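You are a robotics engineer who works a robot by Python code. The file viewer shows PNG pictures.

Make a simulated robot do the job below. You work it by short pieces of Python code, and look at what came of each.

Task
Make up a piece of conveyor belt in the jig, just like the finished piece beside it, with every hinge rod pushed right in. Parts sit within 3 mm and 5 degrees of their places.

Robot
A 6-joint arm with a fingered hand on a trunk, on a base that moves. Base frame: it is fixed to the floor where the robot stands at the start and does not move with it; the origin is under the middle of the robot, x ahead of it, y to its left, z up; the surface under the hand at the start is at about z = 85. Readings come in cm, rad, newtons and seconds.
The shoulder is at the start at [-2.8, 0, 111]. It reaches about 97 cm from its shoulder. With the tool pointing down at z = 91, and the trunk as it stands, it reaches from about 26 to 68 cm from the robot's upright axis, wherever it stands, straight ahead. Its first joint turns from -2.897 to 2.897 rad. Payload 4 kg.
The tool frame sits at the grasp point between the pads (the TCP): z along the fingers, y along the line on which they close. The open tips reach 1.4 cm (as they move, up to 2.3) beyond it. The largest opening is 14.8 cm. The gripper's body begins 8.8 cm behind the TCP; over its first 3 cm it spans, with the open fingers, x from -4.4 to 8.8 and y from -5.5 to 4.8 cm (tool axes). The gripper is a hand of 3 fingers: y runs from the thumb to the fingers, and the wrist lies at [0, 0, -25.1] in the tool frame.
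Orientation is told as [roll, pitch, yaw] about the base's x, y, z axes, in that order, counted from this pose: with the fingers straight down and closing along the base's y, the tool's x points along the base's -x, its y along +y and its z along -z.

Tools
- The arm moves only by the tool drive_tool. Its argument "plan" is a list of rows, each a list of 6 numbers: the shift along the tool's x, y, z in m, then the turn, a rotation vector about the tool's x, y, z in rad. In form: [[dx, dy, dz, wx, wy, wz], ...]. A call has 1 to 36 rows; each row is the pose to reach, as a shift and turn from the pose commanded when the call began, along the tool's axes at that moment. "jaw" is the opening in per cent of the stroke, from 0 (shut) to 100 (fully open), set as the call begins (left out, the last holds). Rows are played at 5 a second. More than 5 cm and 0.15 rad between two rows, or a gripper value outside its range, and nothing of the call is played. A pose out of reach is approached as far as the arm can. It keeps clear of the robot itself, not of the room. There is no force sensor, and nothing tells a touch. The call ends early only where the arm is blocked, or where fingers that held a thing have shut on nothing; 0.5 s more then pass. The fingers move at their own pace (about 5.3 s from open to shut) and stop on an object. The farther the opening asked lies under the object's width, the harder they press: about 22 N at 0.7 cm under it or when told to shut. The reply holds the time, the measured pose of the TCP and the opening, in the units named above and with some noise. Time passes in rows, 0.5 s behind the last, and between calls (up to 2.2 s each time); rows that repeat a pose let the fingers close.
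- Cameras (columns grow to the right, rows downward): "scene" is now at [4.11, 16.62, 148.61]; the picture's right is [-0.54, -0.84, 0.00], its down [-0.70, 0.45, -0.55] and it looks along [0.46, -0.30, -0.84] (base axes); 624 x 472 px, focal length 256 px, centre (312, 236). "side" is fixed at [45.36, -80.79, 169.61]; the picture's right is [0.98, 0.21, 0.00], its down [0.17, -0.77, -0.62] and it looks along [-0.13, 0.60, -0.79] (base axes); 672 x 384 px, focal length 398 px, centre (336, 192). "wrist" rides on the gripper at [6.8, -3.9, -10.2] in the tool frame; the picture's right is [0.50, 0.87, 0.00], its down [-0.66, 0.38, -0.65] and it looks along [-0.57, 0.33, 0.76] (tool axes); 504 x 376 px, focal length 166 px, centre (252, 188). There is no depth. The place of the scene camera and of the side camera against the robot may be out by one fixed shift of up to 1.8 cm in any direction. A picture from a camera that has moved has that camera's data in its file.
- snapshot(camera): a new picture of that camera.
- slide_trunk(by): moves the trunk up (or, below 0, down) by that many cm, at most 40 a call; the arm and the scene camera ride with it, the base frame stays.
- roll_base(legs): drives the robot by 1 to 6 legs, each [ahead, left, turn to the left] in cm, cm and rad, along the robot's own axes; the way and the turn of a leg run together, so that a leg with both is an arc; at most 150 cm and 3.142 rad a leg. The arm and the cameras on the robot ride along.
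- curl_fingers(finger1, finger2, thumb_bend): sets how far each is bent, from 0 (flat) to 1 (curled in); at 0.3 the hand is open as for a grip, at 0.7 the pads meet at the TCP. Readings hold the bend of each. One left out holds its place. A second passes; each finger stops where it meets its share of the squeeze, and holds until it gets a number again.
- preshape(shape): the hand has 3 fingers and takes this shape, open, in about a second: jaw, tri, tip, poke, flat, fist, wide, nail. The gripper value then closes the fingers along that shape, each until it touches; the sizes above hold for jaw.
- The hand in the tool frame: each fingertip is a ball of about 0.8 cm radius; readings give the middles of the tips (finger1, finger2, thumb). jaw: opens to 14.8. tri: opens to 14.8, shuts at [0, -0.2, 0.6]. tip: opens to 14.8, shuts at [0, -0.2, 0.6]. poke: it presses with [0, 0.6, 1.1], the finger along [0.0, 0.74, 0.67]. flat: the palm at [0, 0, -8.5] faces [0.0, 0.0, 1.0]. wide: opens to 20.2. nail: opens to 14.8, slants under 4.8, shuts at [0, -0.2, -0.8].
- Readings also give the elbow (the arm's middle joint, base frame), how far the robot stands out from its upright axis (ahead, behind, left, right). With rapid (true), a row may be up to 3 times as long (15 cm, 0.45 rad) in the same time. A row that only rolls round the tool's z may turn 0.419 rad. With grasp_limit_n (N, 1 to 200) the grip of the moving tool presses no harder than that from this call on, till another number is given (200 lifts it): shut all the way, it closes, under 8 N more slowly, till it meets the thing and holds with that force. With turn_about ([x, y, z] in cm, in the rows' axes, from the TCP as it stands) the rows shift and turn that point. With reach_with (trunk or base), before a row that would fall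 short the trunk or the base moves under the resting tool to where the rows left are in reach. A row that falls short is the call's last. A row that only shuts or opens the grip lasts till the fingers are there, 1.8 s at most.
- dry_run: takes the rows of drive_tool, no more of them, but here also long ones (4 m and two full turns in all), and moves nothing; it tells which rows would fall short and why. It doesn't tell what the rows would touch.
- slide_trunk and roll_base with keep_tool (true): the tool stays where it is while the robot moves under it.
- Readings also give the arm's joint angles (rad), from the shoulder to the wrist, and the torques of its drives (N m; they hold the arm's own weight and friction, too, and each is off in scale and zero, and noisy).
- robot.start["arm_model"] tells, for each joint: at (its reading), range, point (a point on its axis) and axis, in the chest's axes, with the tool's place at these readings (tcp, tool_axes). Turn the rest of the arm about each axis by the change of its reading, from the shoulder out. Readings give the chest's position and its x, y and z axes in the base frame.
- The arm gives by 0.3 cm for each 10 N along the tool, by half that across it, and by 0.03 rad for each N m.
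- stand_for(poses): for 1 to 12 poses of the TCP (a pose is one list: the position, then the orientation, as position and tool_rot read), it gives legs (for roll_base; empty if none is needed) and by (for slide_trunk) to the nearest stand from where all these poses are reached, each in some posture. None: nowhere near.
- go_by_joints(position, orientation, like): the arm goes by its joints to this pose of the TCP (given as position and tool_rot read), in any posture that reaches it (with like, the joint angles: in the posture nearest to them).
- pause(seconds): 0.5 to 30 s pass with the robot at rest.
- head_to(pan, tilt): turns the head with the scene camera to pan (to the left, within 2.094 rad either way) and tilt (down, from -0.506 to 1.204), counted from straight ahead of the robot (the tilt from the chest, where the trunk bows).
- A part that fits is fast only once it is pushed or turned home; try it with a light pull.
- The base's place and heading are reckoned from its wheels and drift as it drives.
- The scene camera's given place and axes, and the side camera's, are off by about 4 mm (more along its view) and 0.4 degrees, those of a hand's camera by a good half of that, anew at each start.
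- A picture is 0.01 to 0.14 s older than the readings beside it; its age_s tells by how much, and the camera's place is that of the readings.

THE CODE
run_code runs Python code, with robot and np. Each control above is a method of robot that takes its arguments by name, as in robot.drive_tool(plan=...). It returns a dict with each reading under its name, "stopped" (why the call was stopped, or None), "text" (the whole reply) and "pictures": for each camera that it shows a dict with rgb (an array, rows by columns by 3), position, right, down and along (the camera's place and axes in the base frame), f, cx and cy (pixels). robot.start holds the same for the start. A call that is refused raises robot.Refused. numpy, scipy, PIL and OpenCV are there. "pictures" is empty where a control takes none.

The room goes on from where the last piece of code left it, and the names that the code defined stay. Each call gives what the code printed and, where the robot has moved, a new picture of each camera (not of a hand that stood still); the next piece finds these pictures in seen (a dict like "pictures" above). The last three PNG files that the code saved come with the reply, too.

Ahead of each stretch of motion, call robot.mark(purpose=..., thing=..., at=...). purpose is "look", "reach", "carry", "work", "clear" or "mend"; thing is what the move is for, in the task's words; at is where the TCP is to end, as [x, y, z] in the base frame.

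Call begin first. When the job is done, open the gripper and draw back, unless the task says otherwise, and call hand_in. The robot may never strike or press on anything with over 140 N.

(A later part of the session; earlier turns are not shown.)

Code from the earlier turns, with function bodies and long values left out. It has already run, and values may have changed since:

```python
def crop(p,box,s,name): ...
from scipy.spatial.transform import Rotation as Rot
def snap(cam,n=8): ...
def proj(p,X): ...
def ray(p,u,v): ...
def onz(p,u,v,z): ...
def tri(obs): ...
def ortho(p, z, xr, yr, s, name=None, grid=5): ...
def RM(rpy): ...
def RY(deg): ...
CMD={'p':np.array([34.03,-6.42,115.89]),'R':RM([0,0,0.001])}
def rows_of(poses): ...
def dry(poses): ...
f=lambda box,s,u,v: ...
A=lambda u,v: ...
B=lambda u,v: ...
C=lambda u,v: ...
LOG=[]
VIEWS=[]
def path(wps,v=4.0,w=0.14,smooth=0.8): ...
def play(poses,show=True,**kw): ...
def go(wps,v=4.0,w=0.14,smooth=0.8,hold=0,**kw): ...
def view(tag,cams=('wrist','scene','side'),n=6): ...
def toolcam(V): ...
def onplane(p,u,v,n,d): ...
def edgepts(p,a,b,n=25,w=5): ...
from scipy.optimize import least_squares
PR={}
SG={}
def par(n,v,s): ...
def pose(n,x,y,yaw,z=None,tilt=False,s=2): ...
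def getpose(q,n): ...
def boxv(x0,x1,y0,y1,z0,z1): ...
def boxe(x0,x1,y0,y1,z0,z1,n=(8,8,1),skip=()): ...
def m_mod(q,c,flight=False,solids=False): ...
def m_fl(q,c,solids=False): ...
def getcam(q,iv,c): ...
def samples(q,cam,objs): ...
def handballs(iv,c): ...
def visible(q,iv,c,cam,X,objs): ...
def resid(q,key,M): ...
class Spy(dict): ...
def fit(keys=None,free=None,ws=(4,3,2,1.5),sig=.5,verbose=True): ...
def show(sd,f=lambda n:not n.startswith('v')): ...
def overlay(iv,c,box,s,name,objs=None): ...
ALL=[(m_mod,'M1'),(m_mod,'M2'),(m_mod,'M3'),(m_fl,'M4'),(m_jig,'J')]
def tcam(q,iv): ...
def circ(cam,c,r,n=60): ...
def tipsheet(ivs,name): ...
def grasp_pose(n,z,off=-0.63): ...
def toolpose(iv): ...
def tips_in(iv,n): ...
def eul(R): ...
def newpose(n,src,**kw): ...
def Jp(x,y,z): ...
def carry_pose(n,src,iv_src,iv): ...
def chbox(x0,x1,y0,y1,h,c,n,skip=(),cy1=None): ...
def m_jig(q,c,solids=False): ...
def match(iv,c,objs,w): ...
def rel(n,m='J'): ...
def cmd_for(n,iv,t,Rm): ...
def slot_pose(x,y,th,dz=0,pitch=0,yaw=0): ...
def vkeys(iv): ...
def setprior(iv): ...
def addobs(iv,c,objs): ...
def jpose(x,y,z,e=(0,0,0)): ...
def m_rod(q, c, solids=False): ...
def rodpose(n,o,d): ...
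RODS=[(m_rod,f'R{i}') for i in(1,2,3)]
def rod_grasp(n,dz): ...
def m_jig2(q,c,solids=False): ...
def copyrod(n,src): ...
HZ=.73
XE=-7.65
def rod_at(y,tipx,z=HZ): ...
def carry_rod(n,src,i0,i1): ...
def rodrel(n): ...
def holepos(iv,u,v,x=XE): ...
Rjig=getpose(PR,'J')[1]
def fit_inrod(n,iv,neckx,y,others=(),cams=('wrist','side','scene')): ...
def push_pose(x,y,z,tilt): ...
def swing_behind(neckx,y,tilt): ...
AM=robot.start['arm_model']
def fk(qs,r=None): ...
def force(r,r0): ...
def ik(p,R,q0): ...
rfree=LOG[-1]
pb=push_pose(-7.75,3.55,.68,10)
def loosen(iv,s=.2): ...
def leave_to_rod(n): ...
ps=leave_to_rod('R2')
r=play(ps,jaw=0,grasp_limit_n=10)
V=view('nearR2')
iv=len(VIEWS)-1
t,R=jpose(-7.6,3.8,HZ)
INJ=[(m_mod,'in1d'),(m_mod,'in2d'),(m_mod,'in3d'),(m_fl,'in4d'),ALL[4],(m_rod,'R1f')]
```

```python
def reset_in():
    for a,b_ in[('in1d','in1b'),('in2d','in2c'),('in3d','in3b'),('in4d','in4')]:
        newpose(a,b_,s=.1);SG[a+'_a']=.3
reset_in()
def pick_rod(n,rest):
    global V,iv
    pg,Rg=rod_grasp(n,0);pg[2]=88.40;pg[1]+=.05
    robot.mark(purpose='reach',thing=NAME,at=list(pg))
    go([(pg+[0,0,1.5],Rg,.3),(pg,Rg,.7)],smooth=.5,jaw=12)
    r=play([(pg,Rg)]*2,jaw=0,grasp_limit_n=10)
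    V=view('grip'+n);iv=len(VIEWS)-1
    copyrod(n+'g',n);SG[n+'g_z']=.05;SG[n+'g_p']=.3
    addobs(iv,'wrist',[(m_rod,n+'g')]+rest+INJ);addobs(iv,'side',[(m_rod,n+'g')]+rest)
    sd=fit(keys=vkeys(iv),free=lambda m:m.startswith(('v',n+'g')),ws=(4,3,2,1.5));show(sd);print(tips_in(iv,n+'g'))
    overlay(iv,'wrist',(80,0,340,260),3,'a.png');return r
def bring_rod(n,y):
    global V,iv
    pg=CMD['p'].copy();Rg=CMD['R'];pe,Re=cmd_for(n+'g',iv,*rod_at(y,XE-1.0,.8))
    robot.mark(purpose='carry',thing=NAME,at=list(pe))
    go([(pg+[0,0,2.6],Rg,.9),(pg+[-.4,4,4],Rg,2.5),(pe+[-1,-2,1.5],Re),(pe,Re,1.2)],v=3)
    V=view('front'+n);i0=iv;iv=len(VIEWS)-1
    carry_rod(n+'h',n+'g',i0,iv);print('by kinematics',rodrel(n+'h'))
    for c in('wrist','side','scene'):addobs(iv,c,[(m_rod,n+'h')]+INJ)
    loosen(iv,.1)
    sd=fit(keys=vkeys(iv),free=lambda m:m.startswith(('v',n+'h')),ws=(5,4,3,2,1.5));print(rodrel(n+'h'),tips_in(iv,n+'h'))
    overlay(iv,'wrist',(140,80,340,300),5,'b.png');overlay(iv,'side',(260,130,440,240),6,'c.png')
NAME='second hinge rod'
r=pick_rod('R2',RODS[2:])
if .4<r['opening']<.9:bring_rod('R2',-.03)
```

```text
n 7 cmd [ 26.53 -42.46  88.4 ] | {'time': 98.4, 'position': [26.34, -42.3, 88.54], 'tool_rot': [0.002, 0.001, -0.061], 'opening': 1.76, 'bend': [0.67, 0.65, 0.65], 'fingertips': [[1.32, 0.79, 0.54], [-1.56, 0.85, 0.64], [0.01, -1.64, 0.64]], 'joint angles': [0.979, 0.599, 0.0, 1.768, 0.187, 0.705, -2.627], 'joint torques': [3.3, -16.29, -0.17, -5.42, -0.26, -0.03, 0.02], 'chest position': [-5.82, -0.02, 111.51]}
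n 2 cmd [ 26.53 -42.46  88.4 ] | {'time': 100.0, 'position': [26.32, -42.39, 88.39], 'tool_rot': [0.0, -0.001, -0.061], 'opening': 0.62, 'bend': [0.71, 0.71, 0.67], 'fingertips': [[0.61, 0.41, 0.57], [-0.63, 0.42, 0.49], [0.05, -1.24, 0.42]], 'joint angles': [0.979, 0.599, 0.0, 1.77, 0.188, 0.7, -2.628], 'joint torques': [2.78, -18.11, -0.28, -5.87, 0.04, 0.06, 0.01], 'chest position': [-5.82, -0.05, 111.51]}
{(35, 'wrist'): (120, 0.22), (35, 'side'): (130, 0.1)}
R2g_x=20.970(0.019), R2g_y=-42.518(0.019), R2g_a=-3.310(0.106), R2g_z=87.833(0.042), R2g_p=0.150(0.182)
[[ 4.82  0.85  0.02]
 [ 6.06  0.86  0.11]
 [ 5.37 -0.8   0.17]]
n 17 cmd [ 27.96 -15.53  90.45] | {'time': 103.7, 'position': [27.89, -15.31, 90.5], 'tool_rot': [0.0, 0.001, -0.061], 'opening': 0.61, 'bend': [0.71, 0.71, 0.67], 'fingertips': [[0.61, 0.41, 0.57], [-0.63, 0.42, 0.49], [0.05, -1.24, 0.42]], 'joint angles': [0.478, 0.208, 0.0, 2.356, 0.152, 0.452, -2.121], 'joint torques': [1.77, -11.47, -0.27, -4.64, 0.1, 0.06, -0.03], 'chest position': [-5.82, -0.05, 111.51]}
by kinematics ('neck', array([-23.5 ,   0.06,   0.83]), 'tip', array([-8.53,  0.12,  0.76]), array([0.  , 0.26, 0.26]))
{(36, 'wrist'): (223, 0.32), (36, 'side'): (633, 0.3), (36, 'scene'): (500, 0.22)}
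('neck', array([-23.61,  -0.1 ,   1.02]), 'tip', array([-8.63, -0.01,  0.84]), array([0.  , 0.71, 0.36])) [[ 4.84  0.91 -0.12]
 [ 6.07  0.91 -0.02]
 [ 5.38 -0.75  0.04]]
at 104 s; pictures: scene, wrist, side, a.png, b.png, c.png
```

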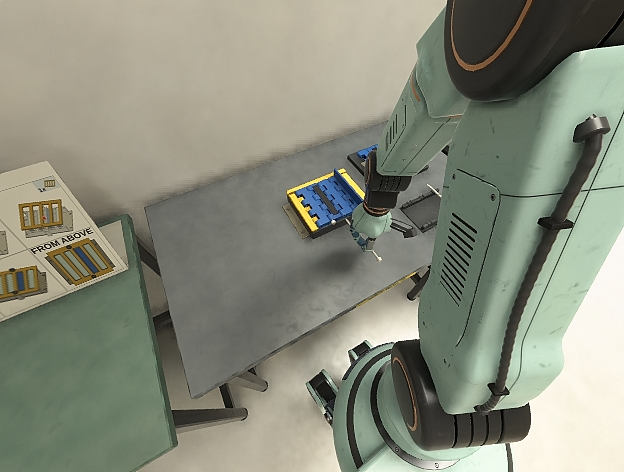

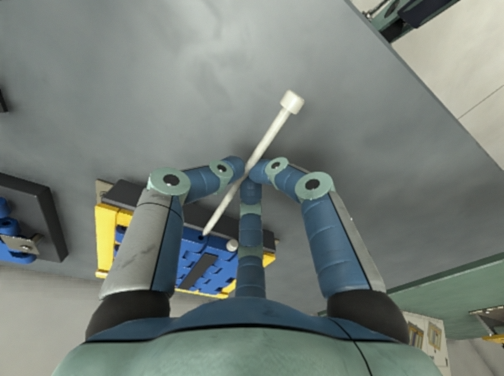

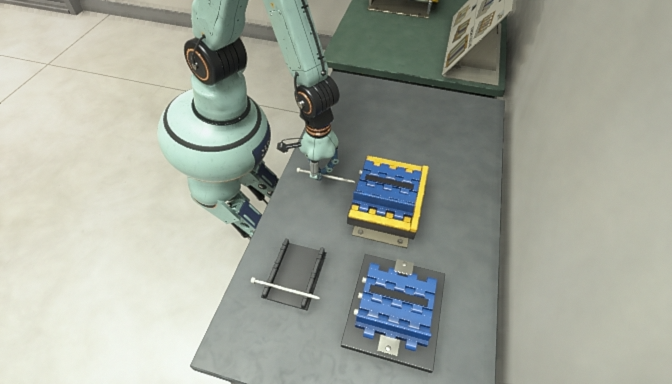

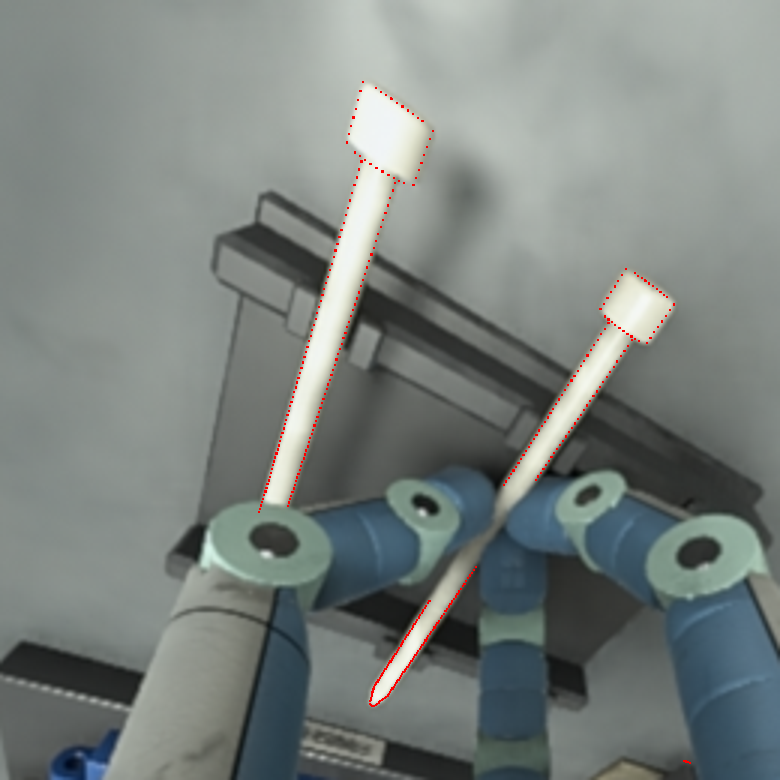

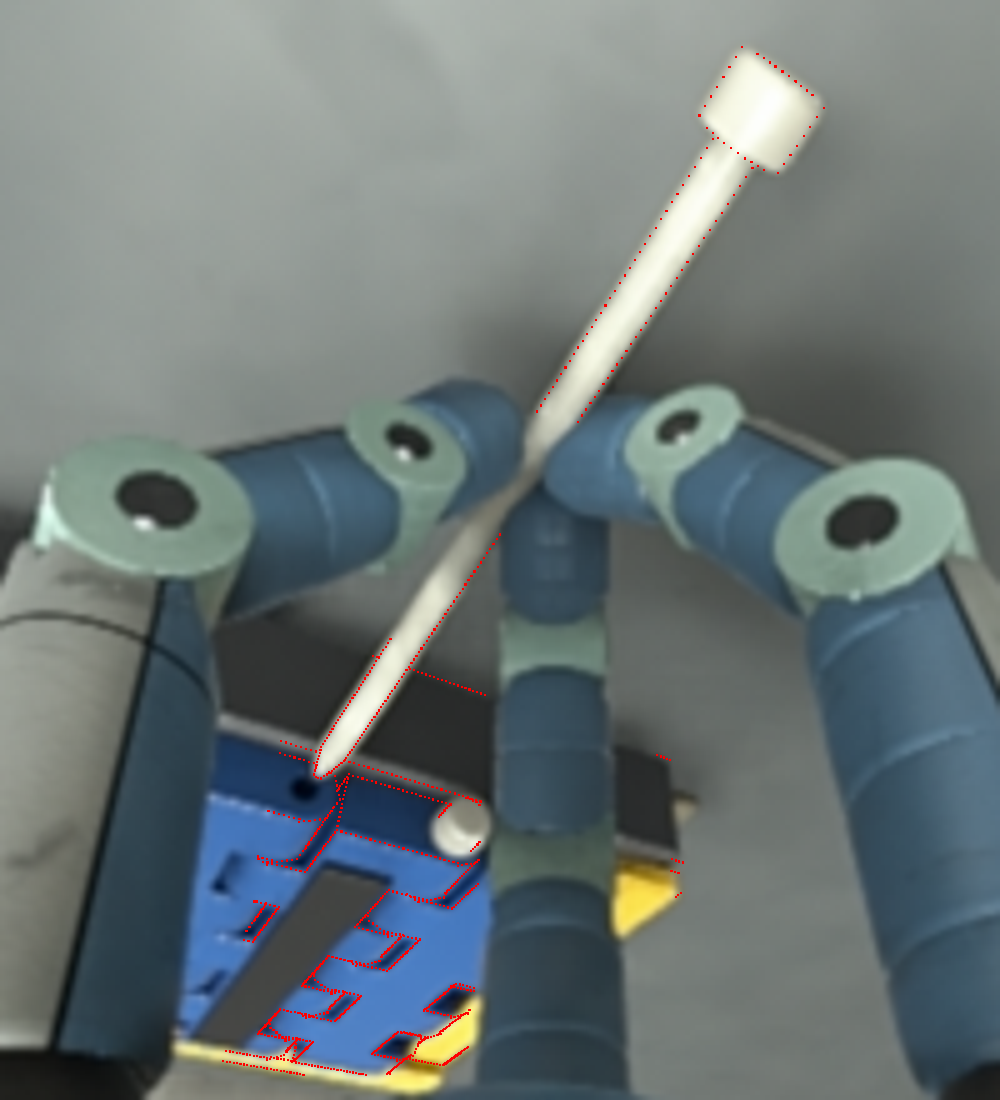

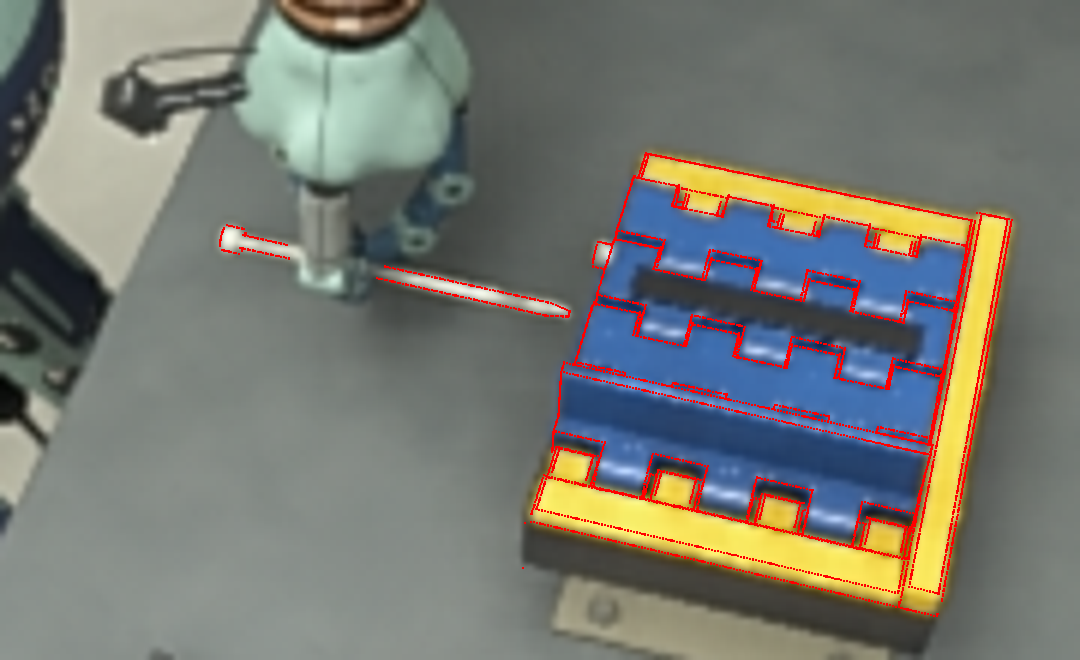

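```python
h=holepos(iv,140+304/5,80+790/5);print(h)
def feed(n,y,z=.71):
    global V,iv
    t,R=jpose(XE-.6,y,z,(0,.3,0));p1,Re=cmd_for(n+'h',iv,t-R[:,0]*PR['rL'],R);print(p1-CMD['p'],eul(Re))
    p2=p1+Rjig@[7.9,-.05,0];r0=LOG[-1]
    robot.mark(purpose='work',thing=NAME,at=list(p2))
    r=go([(p1,Re,.3),(p1+Rjig@[3.5,0,0],Re,.4),(p2,Re,.6)],smooth=.6);print(force(r,r0))
    V=view('ins'+n);iv=len(VIEWS)-1
    fit_inrod(n+'j',iv,-15.4,y)
    overlay(iv,'wrist',(60,70,340,300),3.5,'a.png');overlay(iv,'side',(260,130,440,240),6,'b.png')
feed('R2',(h[1]-.04)/2)
for y in(0,-3.85):
    for x,tl in[(-18.4,0),(-18.4,4),(-14,4),(-14,8),(-9,10),(-9,13),(-9,16)]:print(y,x,tl,ik(*push_pose(x,y,.65,tl),rfree['joint angles']).round(2))
```

```text
[-7.65 -0.07  0.73]
[ 0.37868095 -0.00833791 -0.19663887] [ 0.   -0.56 -4.07]
n 20 cmd [ 36.22 -16.07  90.26] | {'time': 108.0, 'position': [36.07, -16.07, 90.34], 'tool_rot': [-0.004, -0.008, -0.067], 'opening': 0.6, 'bend': [0.7, 0.71, 0.67], 'fingertips': [[0.65, 0.5, 0.65], [-0.5, 0.37, 0.46], [0.05, -1.24, 0.42]], 'joint angles': [0.4, 0.335, 0.0, 2.112, 0.106, 0.553, -1.99], 'joint torques': [1.14, -14.43, -0.23, -6.65, 0.31, -0.96, 0.02], 'chest position': [-5.82, 0.1, 111.39]}
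[ 4.1 -0.2  3.1]
{(37, 'wrist'): (245, 0.25), (37, 'side'): (565, 0.3), (37, 'scene'): (365, 0.21)}
('neck', array([-15.48,  -0.21,   0.73]), 'tip', array([-0.5 , -0.12,  0.79]), array([ 0.  , -0.22,  0.34])) [[ 4.83  1.02 -0.12]
 [ 5.98  0.88  0.07]
 [ 5.41 -0.73  0.11]]
0 -18.4 0 [ 0.5   0.21  0.    2.37  0.16  0.44 -2.68]
0 -18.4 4 [ 0.52  0.19 -0.    2.42  0.29  0.36 -2.82]
0 -14 4 [ 0.47  0.25 -0.    2.29  0.23  0.42 -2.71]
0 -14 8 [ 0.49  0.23  0.    2.34  0.39  0.33 -2.87]
0 -9 10 [ 0.44  0.29  0.    2.22  0.37  0.35 -2.81]
0 -9 13 [ 0.46  0.28  0.    2.26  0.54  0.29 -2.98]
0 -9 16 [ 0.47  0.27 -0.    2.3   0.78  0.25 -3.23]
-3.85 -18.4 0 [ 0.6   0.25 -0.    2.31  0.18  0.47 -2.79]
-3.85 -18.4 4 [ 0.63  0.22  0.    2.36  0.32  0.4  -2.95]
-3.85 -14 4 [ 0.56  0.28  0.    2.24  0.26  0.45 -2.82]
-3.85 -14 8 [ 0.59  0.26 -0.    2.29  0.42  0.37 -3.  ]
-3.85 -9 10 [ 0.53  0.33  0.    2.17  0.41  0.39 -2.93]
-3.85 -9 13 [ 0.55  0.31 -0.    2.21  0.57  0.34 -3.09]
-3.85 -9 16 [ 0.57  0.3   0.    2.25  0.78  0.3  -3.32]
at 108 s; pictures: scene, wrist, side, a.png, b.png
```

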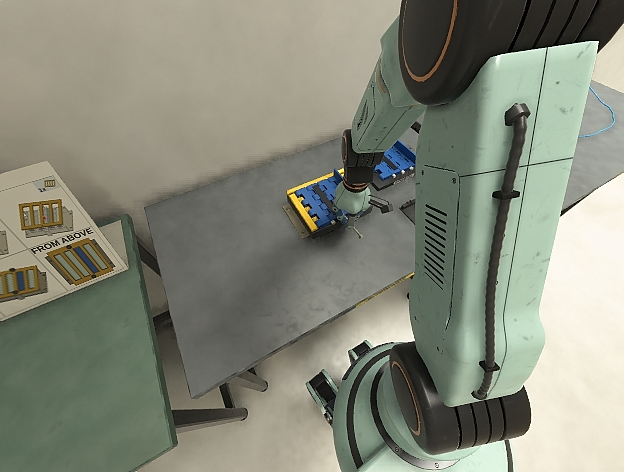

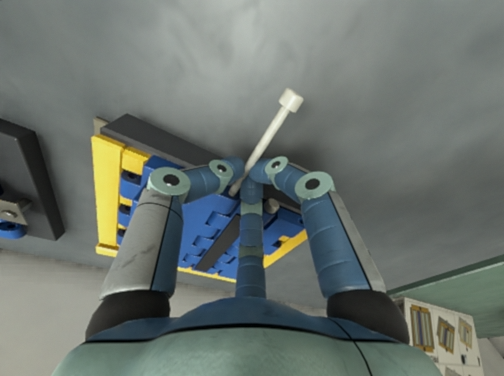

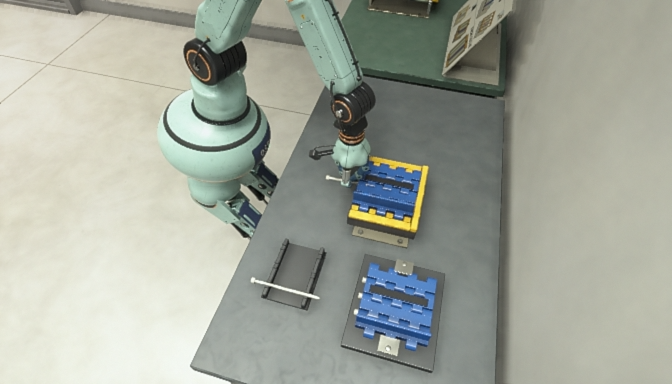

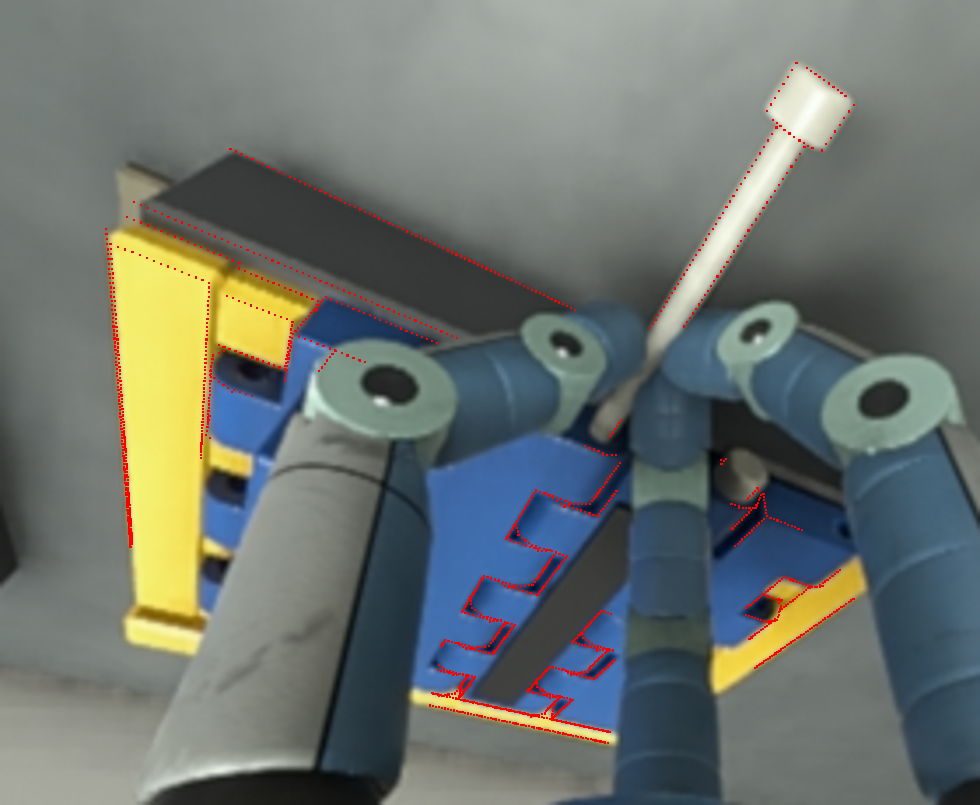

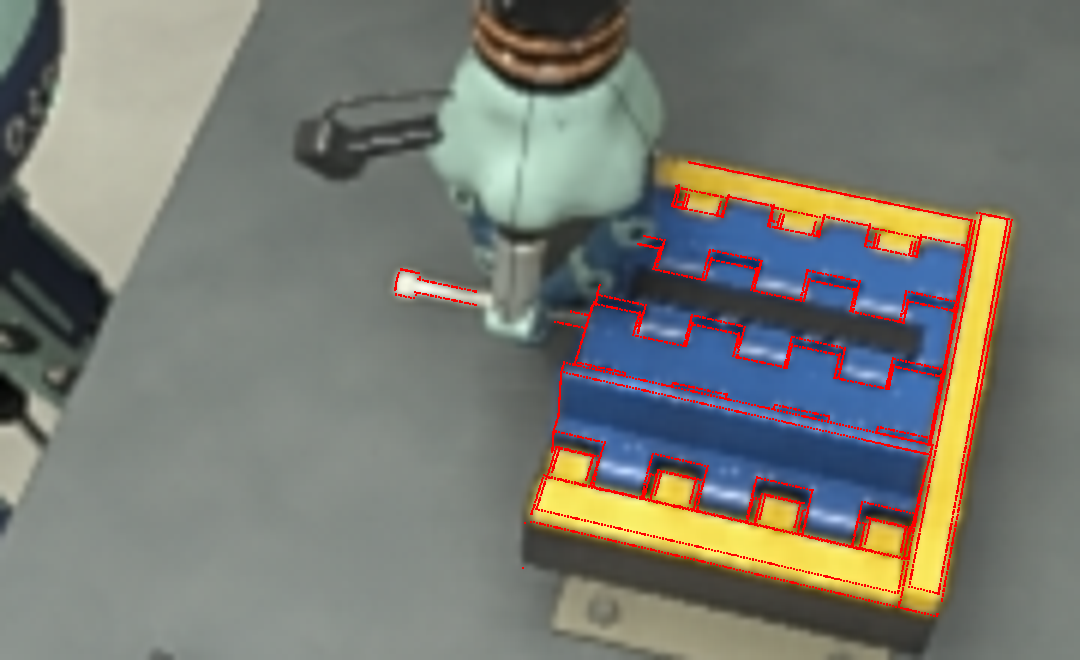

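```python
ps=swing_behind(-15.48,-.17,4);d=dry(ps);print(d)
if d.startswith('every'):
    robot.mark(purpose='reach',thing='head of the second hinge rod',at=list(ps[-1][0]))
    r=play(ps,jaw=12)
    V=view('behindR2');iv=len(VIEWS)-1
    fit_inrod('R2k',iv,-15.6,-.15);print(tips_in(iv,'J'))
    overlay(iv,'wrist',(0,40,340,300),3,'a.png');overlay(iv,'side',(260,130,440,240),6,'b.png');overlay(iv,'scene',(280,170,400,270),7,'c.png')
```

```text
every row is in reach
fingertips at the last pose, as now bent (base frame): [[26.3, -15.9, 89.6], [27.2, -15.4, 89.7], [27.5, -17.1, 89.8]]
n 14 cmd [ 27.02 -15.99  90.24] | {'time': 111.7, 'position': [26.84, -15.99, 90.4], 'tool_rot': [-0.038, -0.062, 0.459], 'opening': 1.77, 'bend': [0.65, 0.65, 0.65], 'fingertips': [[1.48, 0.92, 0.56], [-1.38, 0.9, 0.66], [-0.03, -1.65, 0.63]], 'joint angles': [0.531, 0.182, 0.0, 2.429, 0.311, 0.354, -2.841], 'joint torques': [0.83, -10.53, -0.05, -4.46, 0.13, -0.07, -0.02], 'chest position': [-5.76, -0.06, 111.45]}
{(38, 'wrist'): (241, 0.35), (38, 'side'): (616, 0.3), (38, 'scene'): (548, 0.2)}
('neck', array([-15.52,  -0.16,   0.71]), 'tip', array([-0.55, -0.15,  0.71]), array([ 0.  , -0.03,  0.06])) [[-5.35  0.13 -0.1 ]
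 [-2.86  1.52 -0.03]
 [-2.77 -1.36  0.01]]
[[-20.88  -0.04   0.6 ]
 [-18.38   1.36   0.68]
 [-18.29  -1.52   0.72]]
at 112 s; pictures: scene, wrist, side, a.png, b.png, c.png
```

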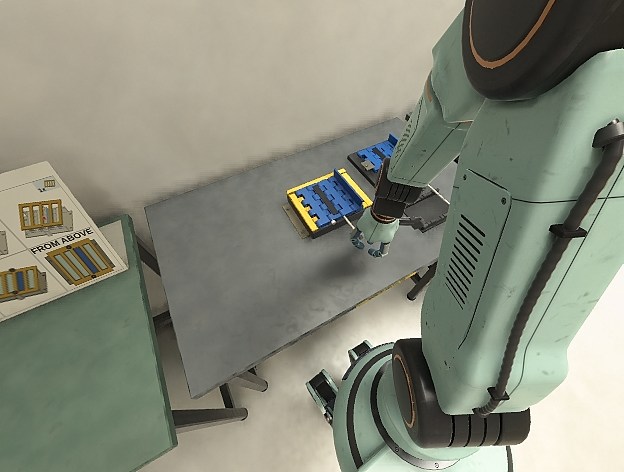

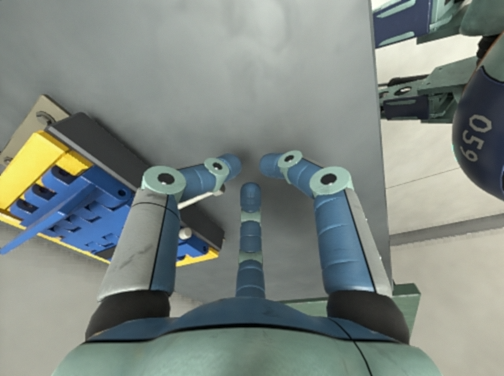

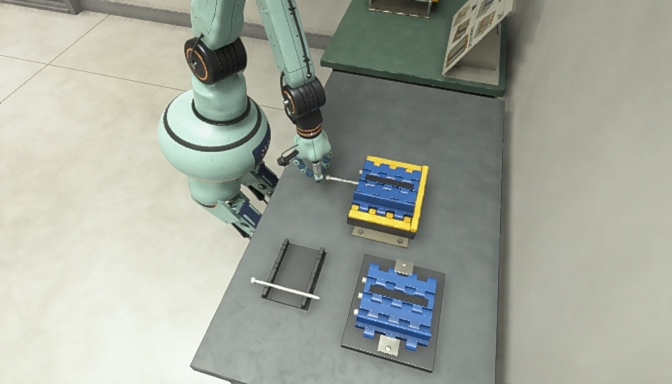

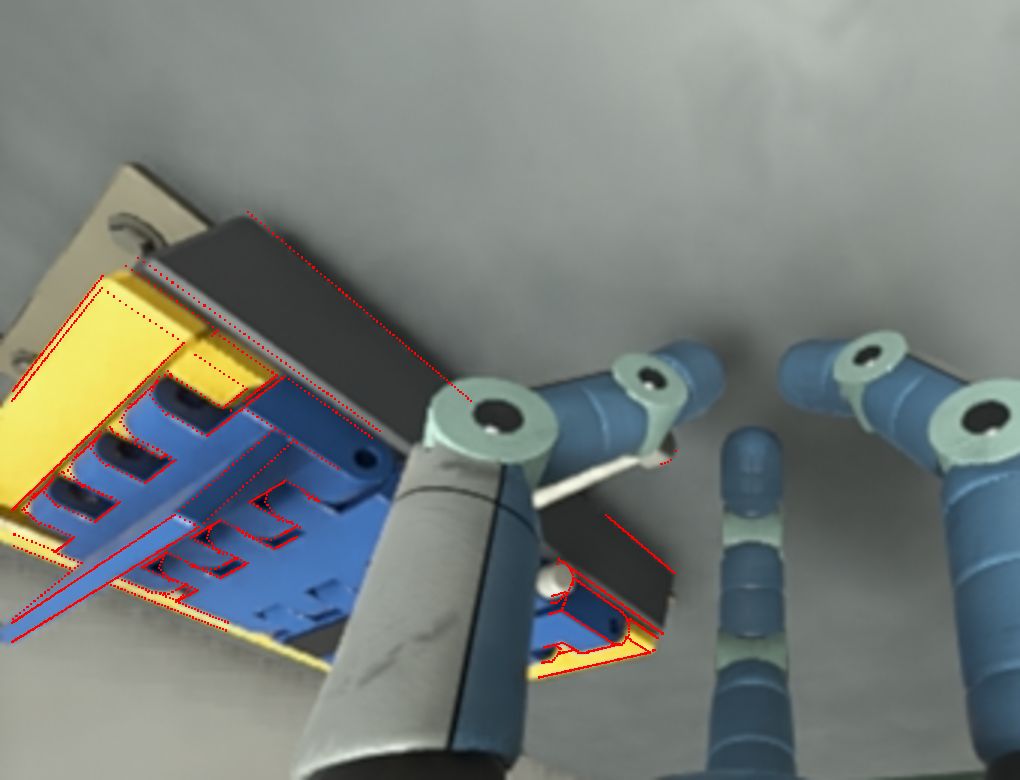

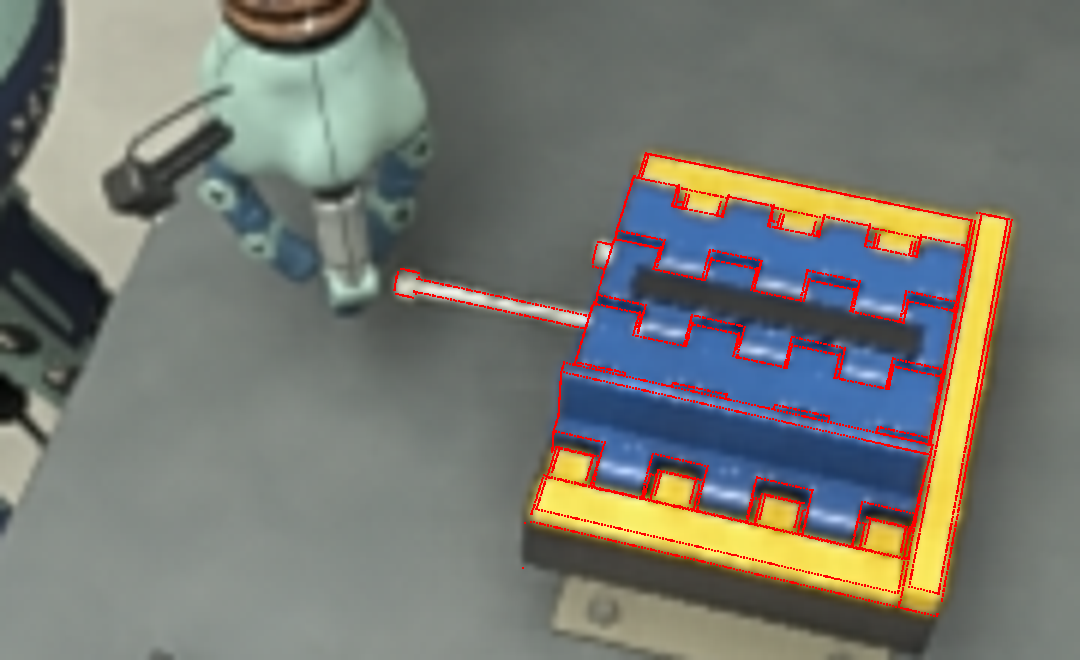

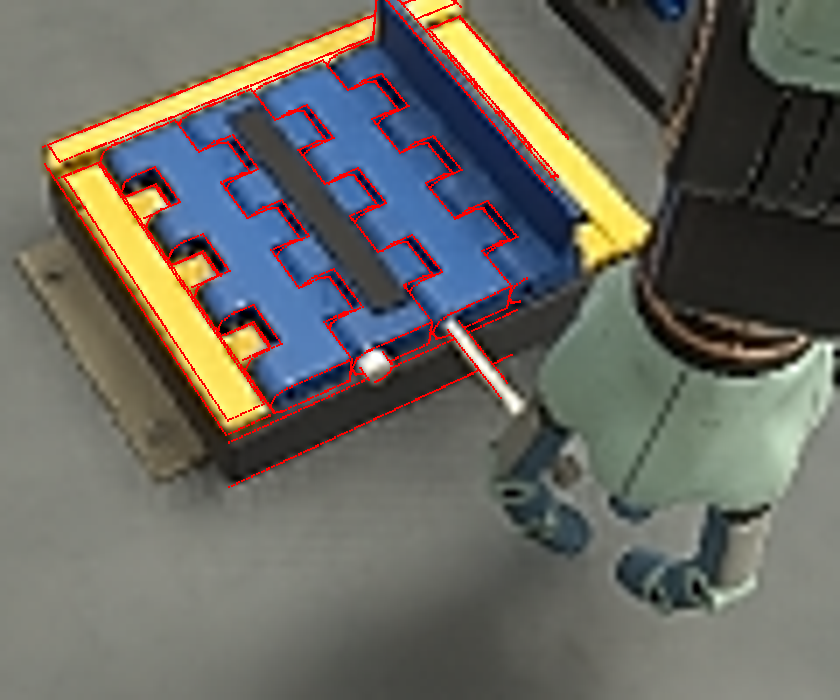

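```python
pa=push_pose(-17.3,-.25,.65,4);pb=push_pose(-9.8,-.2,.68,9);pc=push_pose(-7.85,-.22,.7,9)
robot.mark(purpose='work',thing='second hinge rod',at=list(push_pose(-8.9,-.1,.7,9)[0]))
r=go([(*pa,.35),(*pb,.6),(*pc,.35)],smooth=.6,jaw=0,grasp_limit_n=200);print(force(r,rfree))
V=view('pushR2');iv=len(VIEWS)-1
addobs(iv,'wrist',INJ);loosen(iv);fit(keys=vkeys(iv),free=lambda m:m.startswith('v'),ws=(4,3,2,1.5));print(tips_in(iv,'J'))
overlay(iv,'wrist',(60,60,340,300),3.5,'a.png');crop(V['side'],(310,120,440,240),6,'b.png')
```

```text
n 24 cmd [ 37.68 -16.69  90.26] | {'time': 117.5, 'position': [36.95, -16.58, 90.07], 'tool_rot': [-0.073, -0.128, 0.471], 'opening': 0.01, 'bend': [0.7, 0.7, 0.7], 'fingertips': [[0.61, 0.45, 0.64], [-0.45, 0.64, 0.54], [0.07, -0.34, 0.51]], 'joint angles': [0.435, 0.311, 0.0, 2.187, 0.307, 0.391, -2.738], 'joint torques': [-1.7, -17.17, -0.05, -12.75, 1.12, -2.91, 0.05], 'chest position': [-5.82, 0.02, 111.44]}
[15.1  1.   3.8]
{(39, 'wrist'): (273, 0.34)}
[[-9.73 -0.04  0.4 ]
 [-8.93  0.65  0.63]
 [-8.89 -0.46  0.66]]
at 118 s; pictures: scene, wrist, side, a.png, b.png
```

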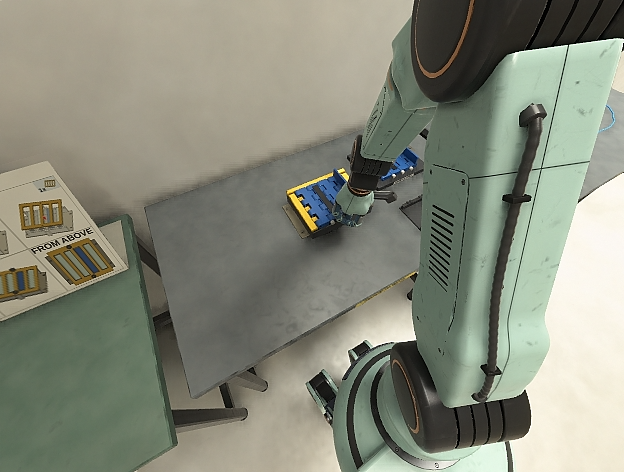

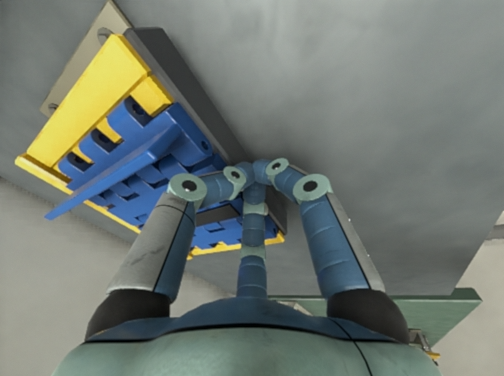

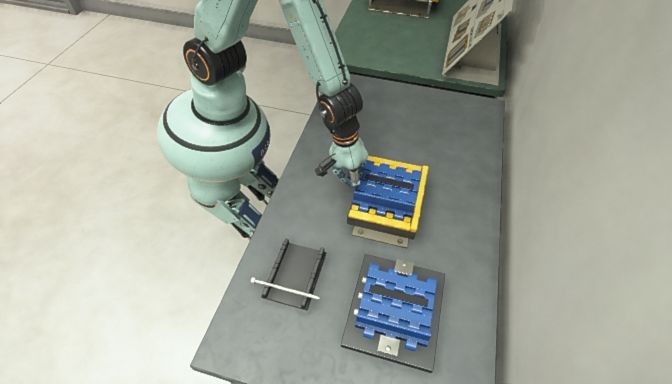

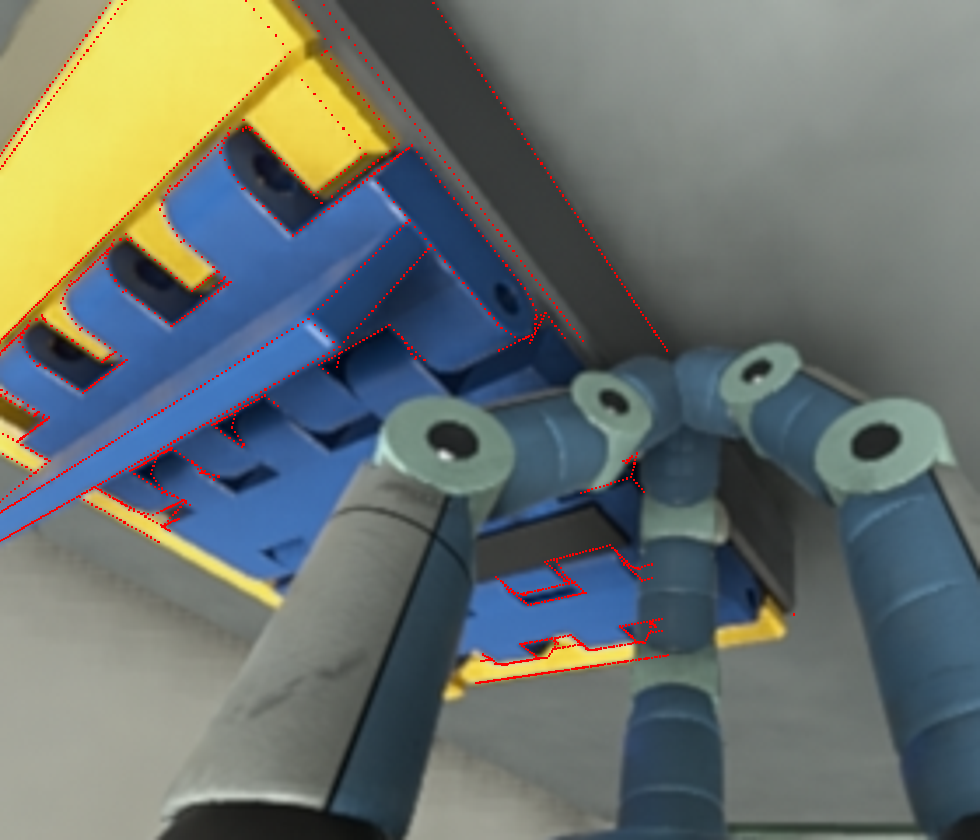

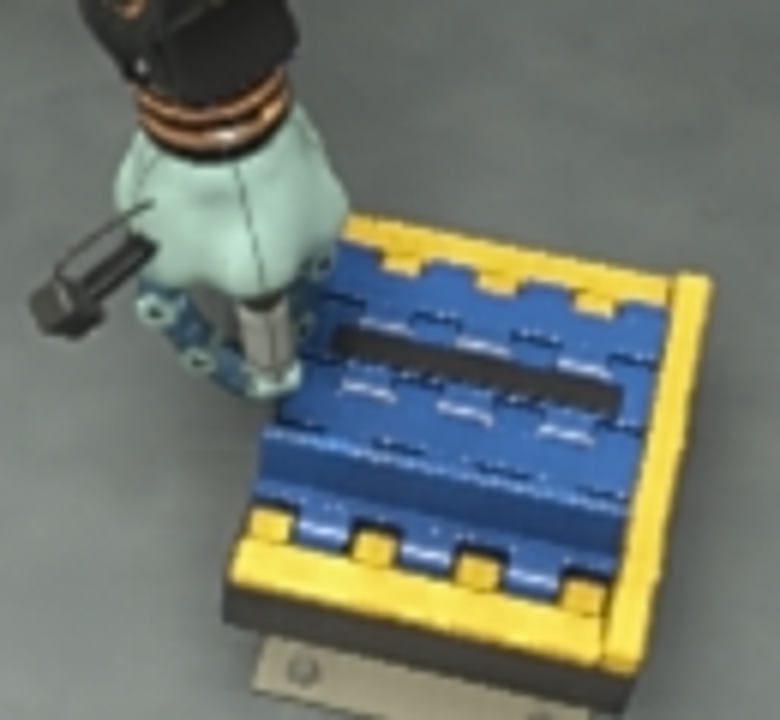

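```python
GX=5.65
robot.mark(purpose='reach',thing='third hinge rod',at=list(rod_grasp('R3',0)[0]))
ps=leave_to_rod('R3');r=play(ps,jaw=0,grasp_limit_n=10)
V=view('nearR3');iv=len(VIEWS)-1
t,R=jpose(-7.6,-.05,HZ);rodpose('R2f',t,R[:,0]);SG['R2f_p']=SG['R2f_a']=.05;SG['R2f_z']=.03
INJ=INJ+[(m_rod,'R2f')]
addobs(iv,'wrist',RODS[2:]+INJ);addobs(iv,'side',INJ+RODS[2:]);addobs(iv,'scene',INJ)
sd=fit(keys=vkeys(iv)+[(iv-1,'wrist')],free=lambda m:m.startswith(('v','R1f','R2f','in')),ws=(3,2,1.5));print(rodrel('R1f'),rodrel('R2f'),tips_in(iv,'R3'))
for f_,n in INJ[:4]:print(rel(n))
overlay(iv,'wrist',(80,0,400,330),2.5,'a.png');crop(V['side'],(335,145,445,245),8,'b.png')
```

```text
n 19 cmd [ 26.32 -47.51  90.64] | {'time': 121.7, 'position': [26.15, -47.57, 90.66], 'tool_rot': [0.004, 0.003, -0.064], 'opening': 0.01, 'bend': [0.7, 0.7, 0.7], 'fingertips': [[0.61, 0.45, 0.64], [-0.7, 0.49, 0.58], [-0.03, -0.67, 0.67]], 'joint angles': [1.038, 0.654, 0.0, 1.588, 0.173, 0.836, -2.656], 'joint torques': [3.53, -18.9, -0.23, -6.75, -0.02, 0.0, -0.02], 'chest position': [-5.8, -0.01, 111.57]}
{(40, 'wrist'): (65, 0.22), (40, 'side'): (626, 0.3), (40, 'scene'): (599, 0.19), (39, 'wrist'): (282, 0.28)}
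('neck', array([-7.52,  3.9 ,  0.73]), 'tip', array([7.46, 3.9 , 0.73]), array([-0.,  0.,  0.])) ('neck', array([-7.54,  0.16,  0.73]), 'tip', array([7.44, 0.16, 0.73]), array([ 0., -0.,  0.])) [[ 4.92  0.85  2.22]
 [ 6.23  0.89  2.28]
 [ 5.56 -0.27  2.18]]
(array([0.024, 5.767, 0.   ]), array([0.  , 0.  , 0.06]))
(array([0.062, 2.056, 0.   ]), array([ 0.  ,  0.  , -0.03]))
(array([ 0.053, -1.92 ,  0.   ]), array([0.  , 0.  , 0.68]))
(array([-0.066, -5.782,  0.   ]), array([0.  , 0.  , 0.03]))
at 122 s; pictures: scene, wrist, side, a.png, b.png
```

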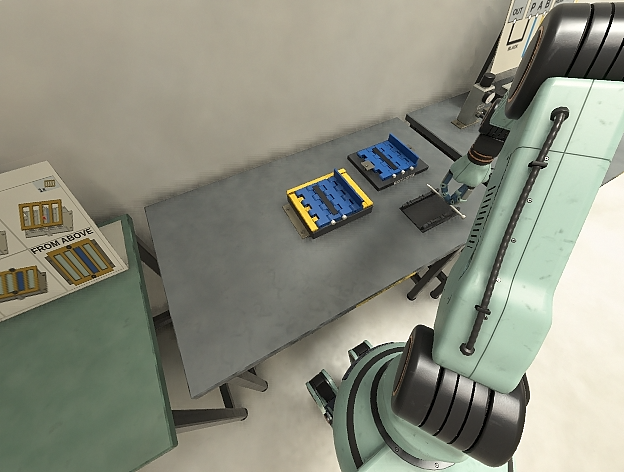

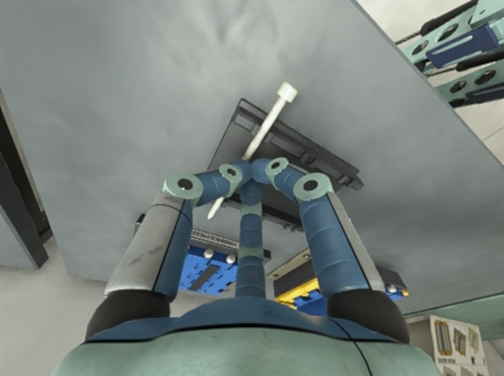

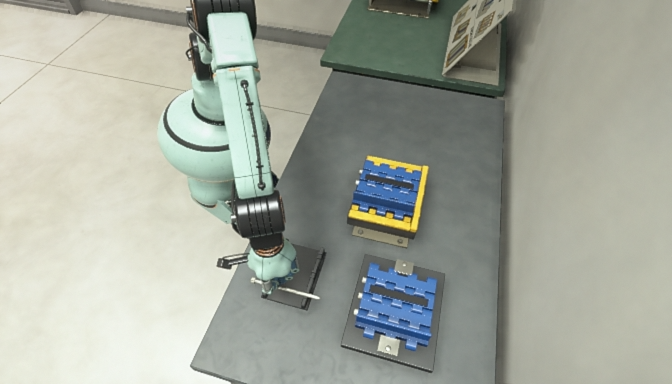

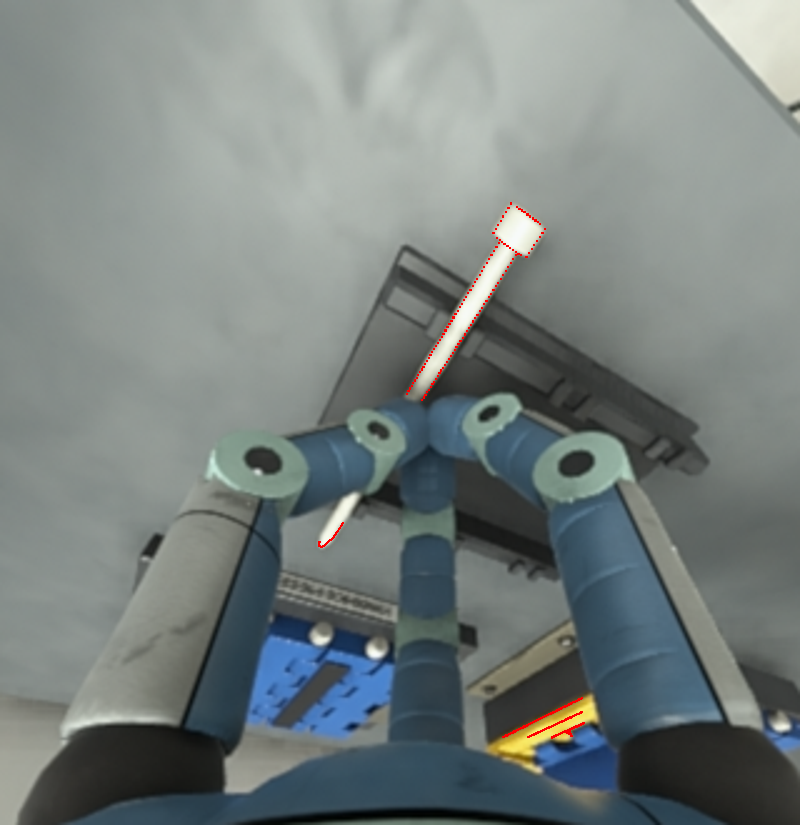

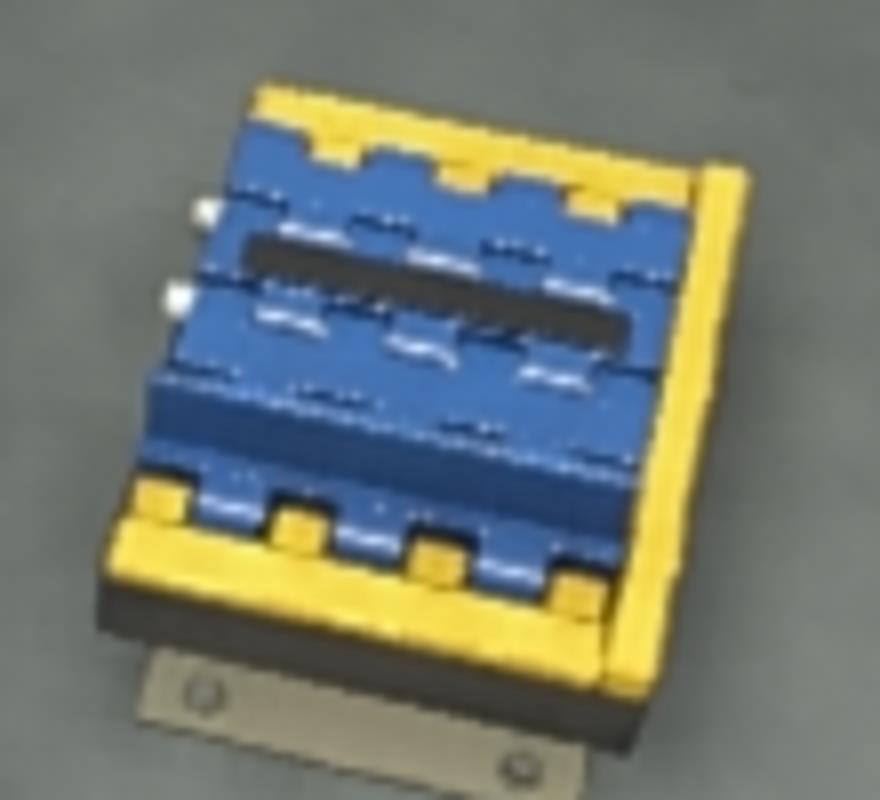

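```python
NAME='third hinge rod'
r=pick_rod('R3',[])
if .4<r['opening']<.9:bring_rod('R3',-3.9)
```

```text
n 7 cmd [ 26.32 -47.46  88.4 ] | {'time': 124.0, 'position': [26.31, -47.36, 88.26], 'tool_rot': [0.002, 0.003, -0.064], 'opening': 1.74, 'bend': [0.66, 0.65, 0.65], 'fingertips': [[1.32, 0.91, 0.54], [-1.38, 0.89, 0.6], [-0.01, -1.7, 0.7]], 'joint angles': [1.031, 0.689, 0.0, 1.595, 0.178, 0.792, -2.66], 'joint torques': [2.76, -19.4, -0.18, -5.86, 0.01, -0.03, 0.05], 'chest position': [-5.8, -0.01, 111.57]}
n 2 cmd [ 26.32 -47.46  88.4 ] | {'time': 125.5, 'position': [26.31, -47.37, 88.25], 'tool_rot': [0.002, 0.001, -0.063], 'opening': 0.63, 'bend': [0.7, 0.7, 0.68], 'fingertips': [[0.7, 0.48, 0.43], [-0.68, 0.42, 0.49], [0.08, -1.24, 0.62]], 'joint angles': [1.031, 0.689, 0.0, 1.595, 0.178, 0.792, -2.66], 'joint torques': [3.0, -19.45, -0.17, -6.26, 0.02, 0.06, 0.01], 'chest position': [-5.8, -0.01, 111.57]}
{(41, 'wrist'): (68, 0.3), (41, 'side'): (40, 0.2)}
R3g_x=20.583(0.040), R3g_y=-47.375(0.033), R3g_a=-3.738(0.113), R3g_z=87.865(0.042), R3g_p=-0.070(0.189)
[[ 4.97  0.85  0.07]
 [ 6.35  0.79  0.01]
 [ 5.59 -0.87 -0.13]]
n 17 cmd [ 27.91 -19.49  90.4 ] | {'time': 129.2, 'position': [27.74, -19.45, 90.35], 'tool_rot': [0.002, 0.003, -0.063], 'opening': 0.64, 'bend': [0.7, 0.71, 0.68], 'fingertips': [[0.61, 0.5, 0.44], [-0.68, 0.42, 0.49], [0.08, -1.24, 0.62]], 'joint angles': [0.581, 0.25, 0.0, 2.297, 0.178, 0.482, -2.241], 'joint torques': [1.97, -12.74, -0.3, -4.4, 0.12, 0.06, -0.01], 'chest position': [-5.81, -0.01, 111.57]}
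by kinematics ('neck', array([-23.73,  -3.78,   0.88]), 'tip', array([-8.76, -3.85,  0.87]), array([ 0.  ,  0.04, -0.27]))
{(42, 'wrist'): (225, 0.31), (42, 'side'): (631, 0.3), (42, 'scene'): (588, 0.2)}
('neck', array([-23.72,  -3.91,   0.92]), 'tip', array([-8.74, -4.  ,  1.01]), array([-0.  , -0.37, -0.34])) [[ 5.06  0.87  0.02]
 [ 6.35  0.79 -0.04]
 [ 5.59 -0.87 -0.17]]
at 129 s; pictures: scene, wrist, side, a.png, b.png, c.png
```

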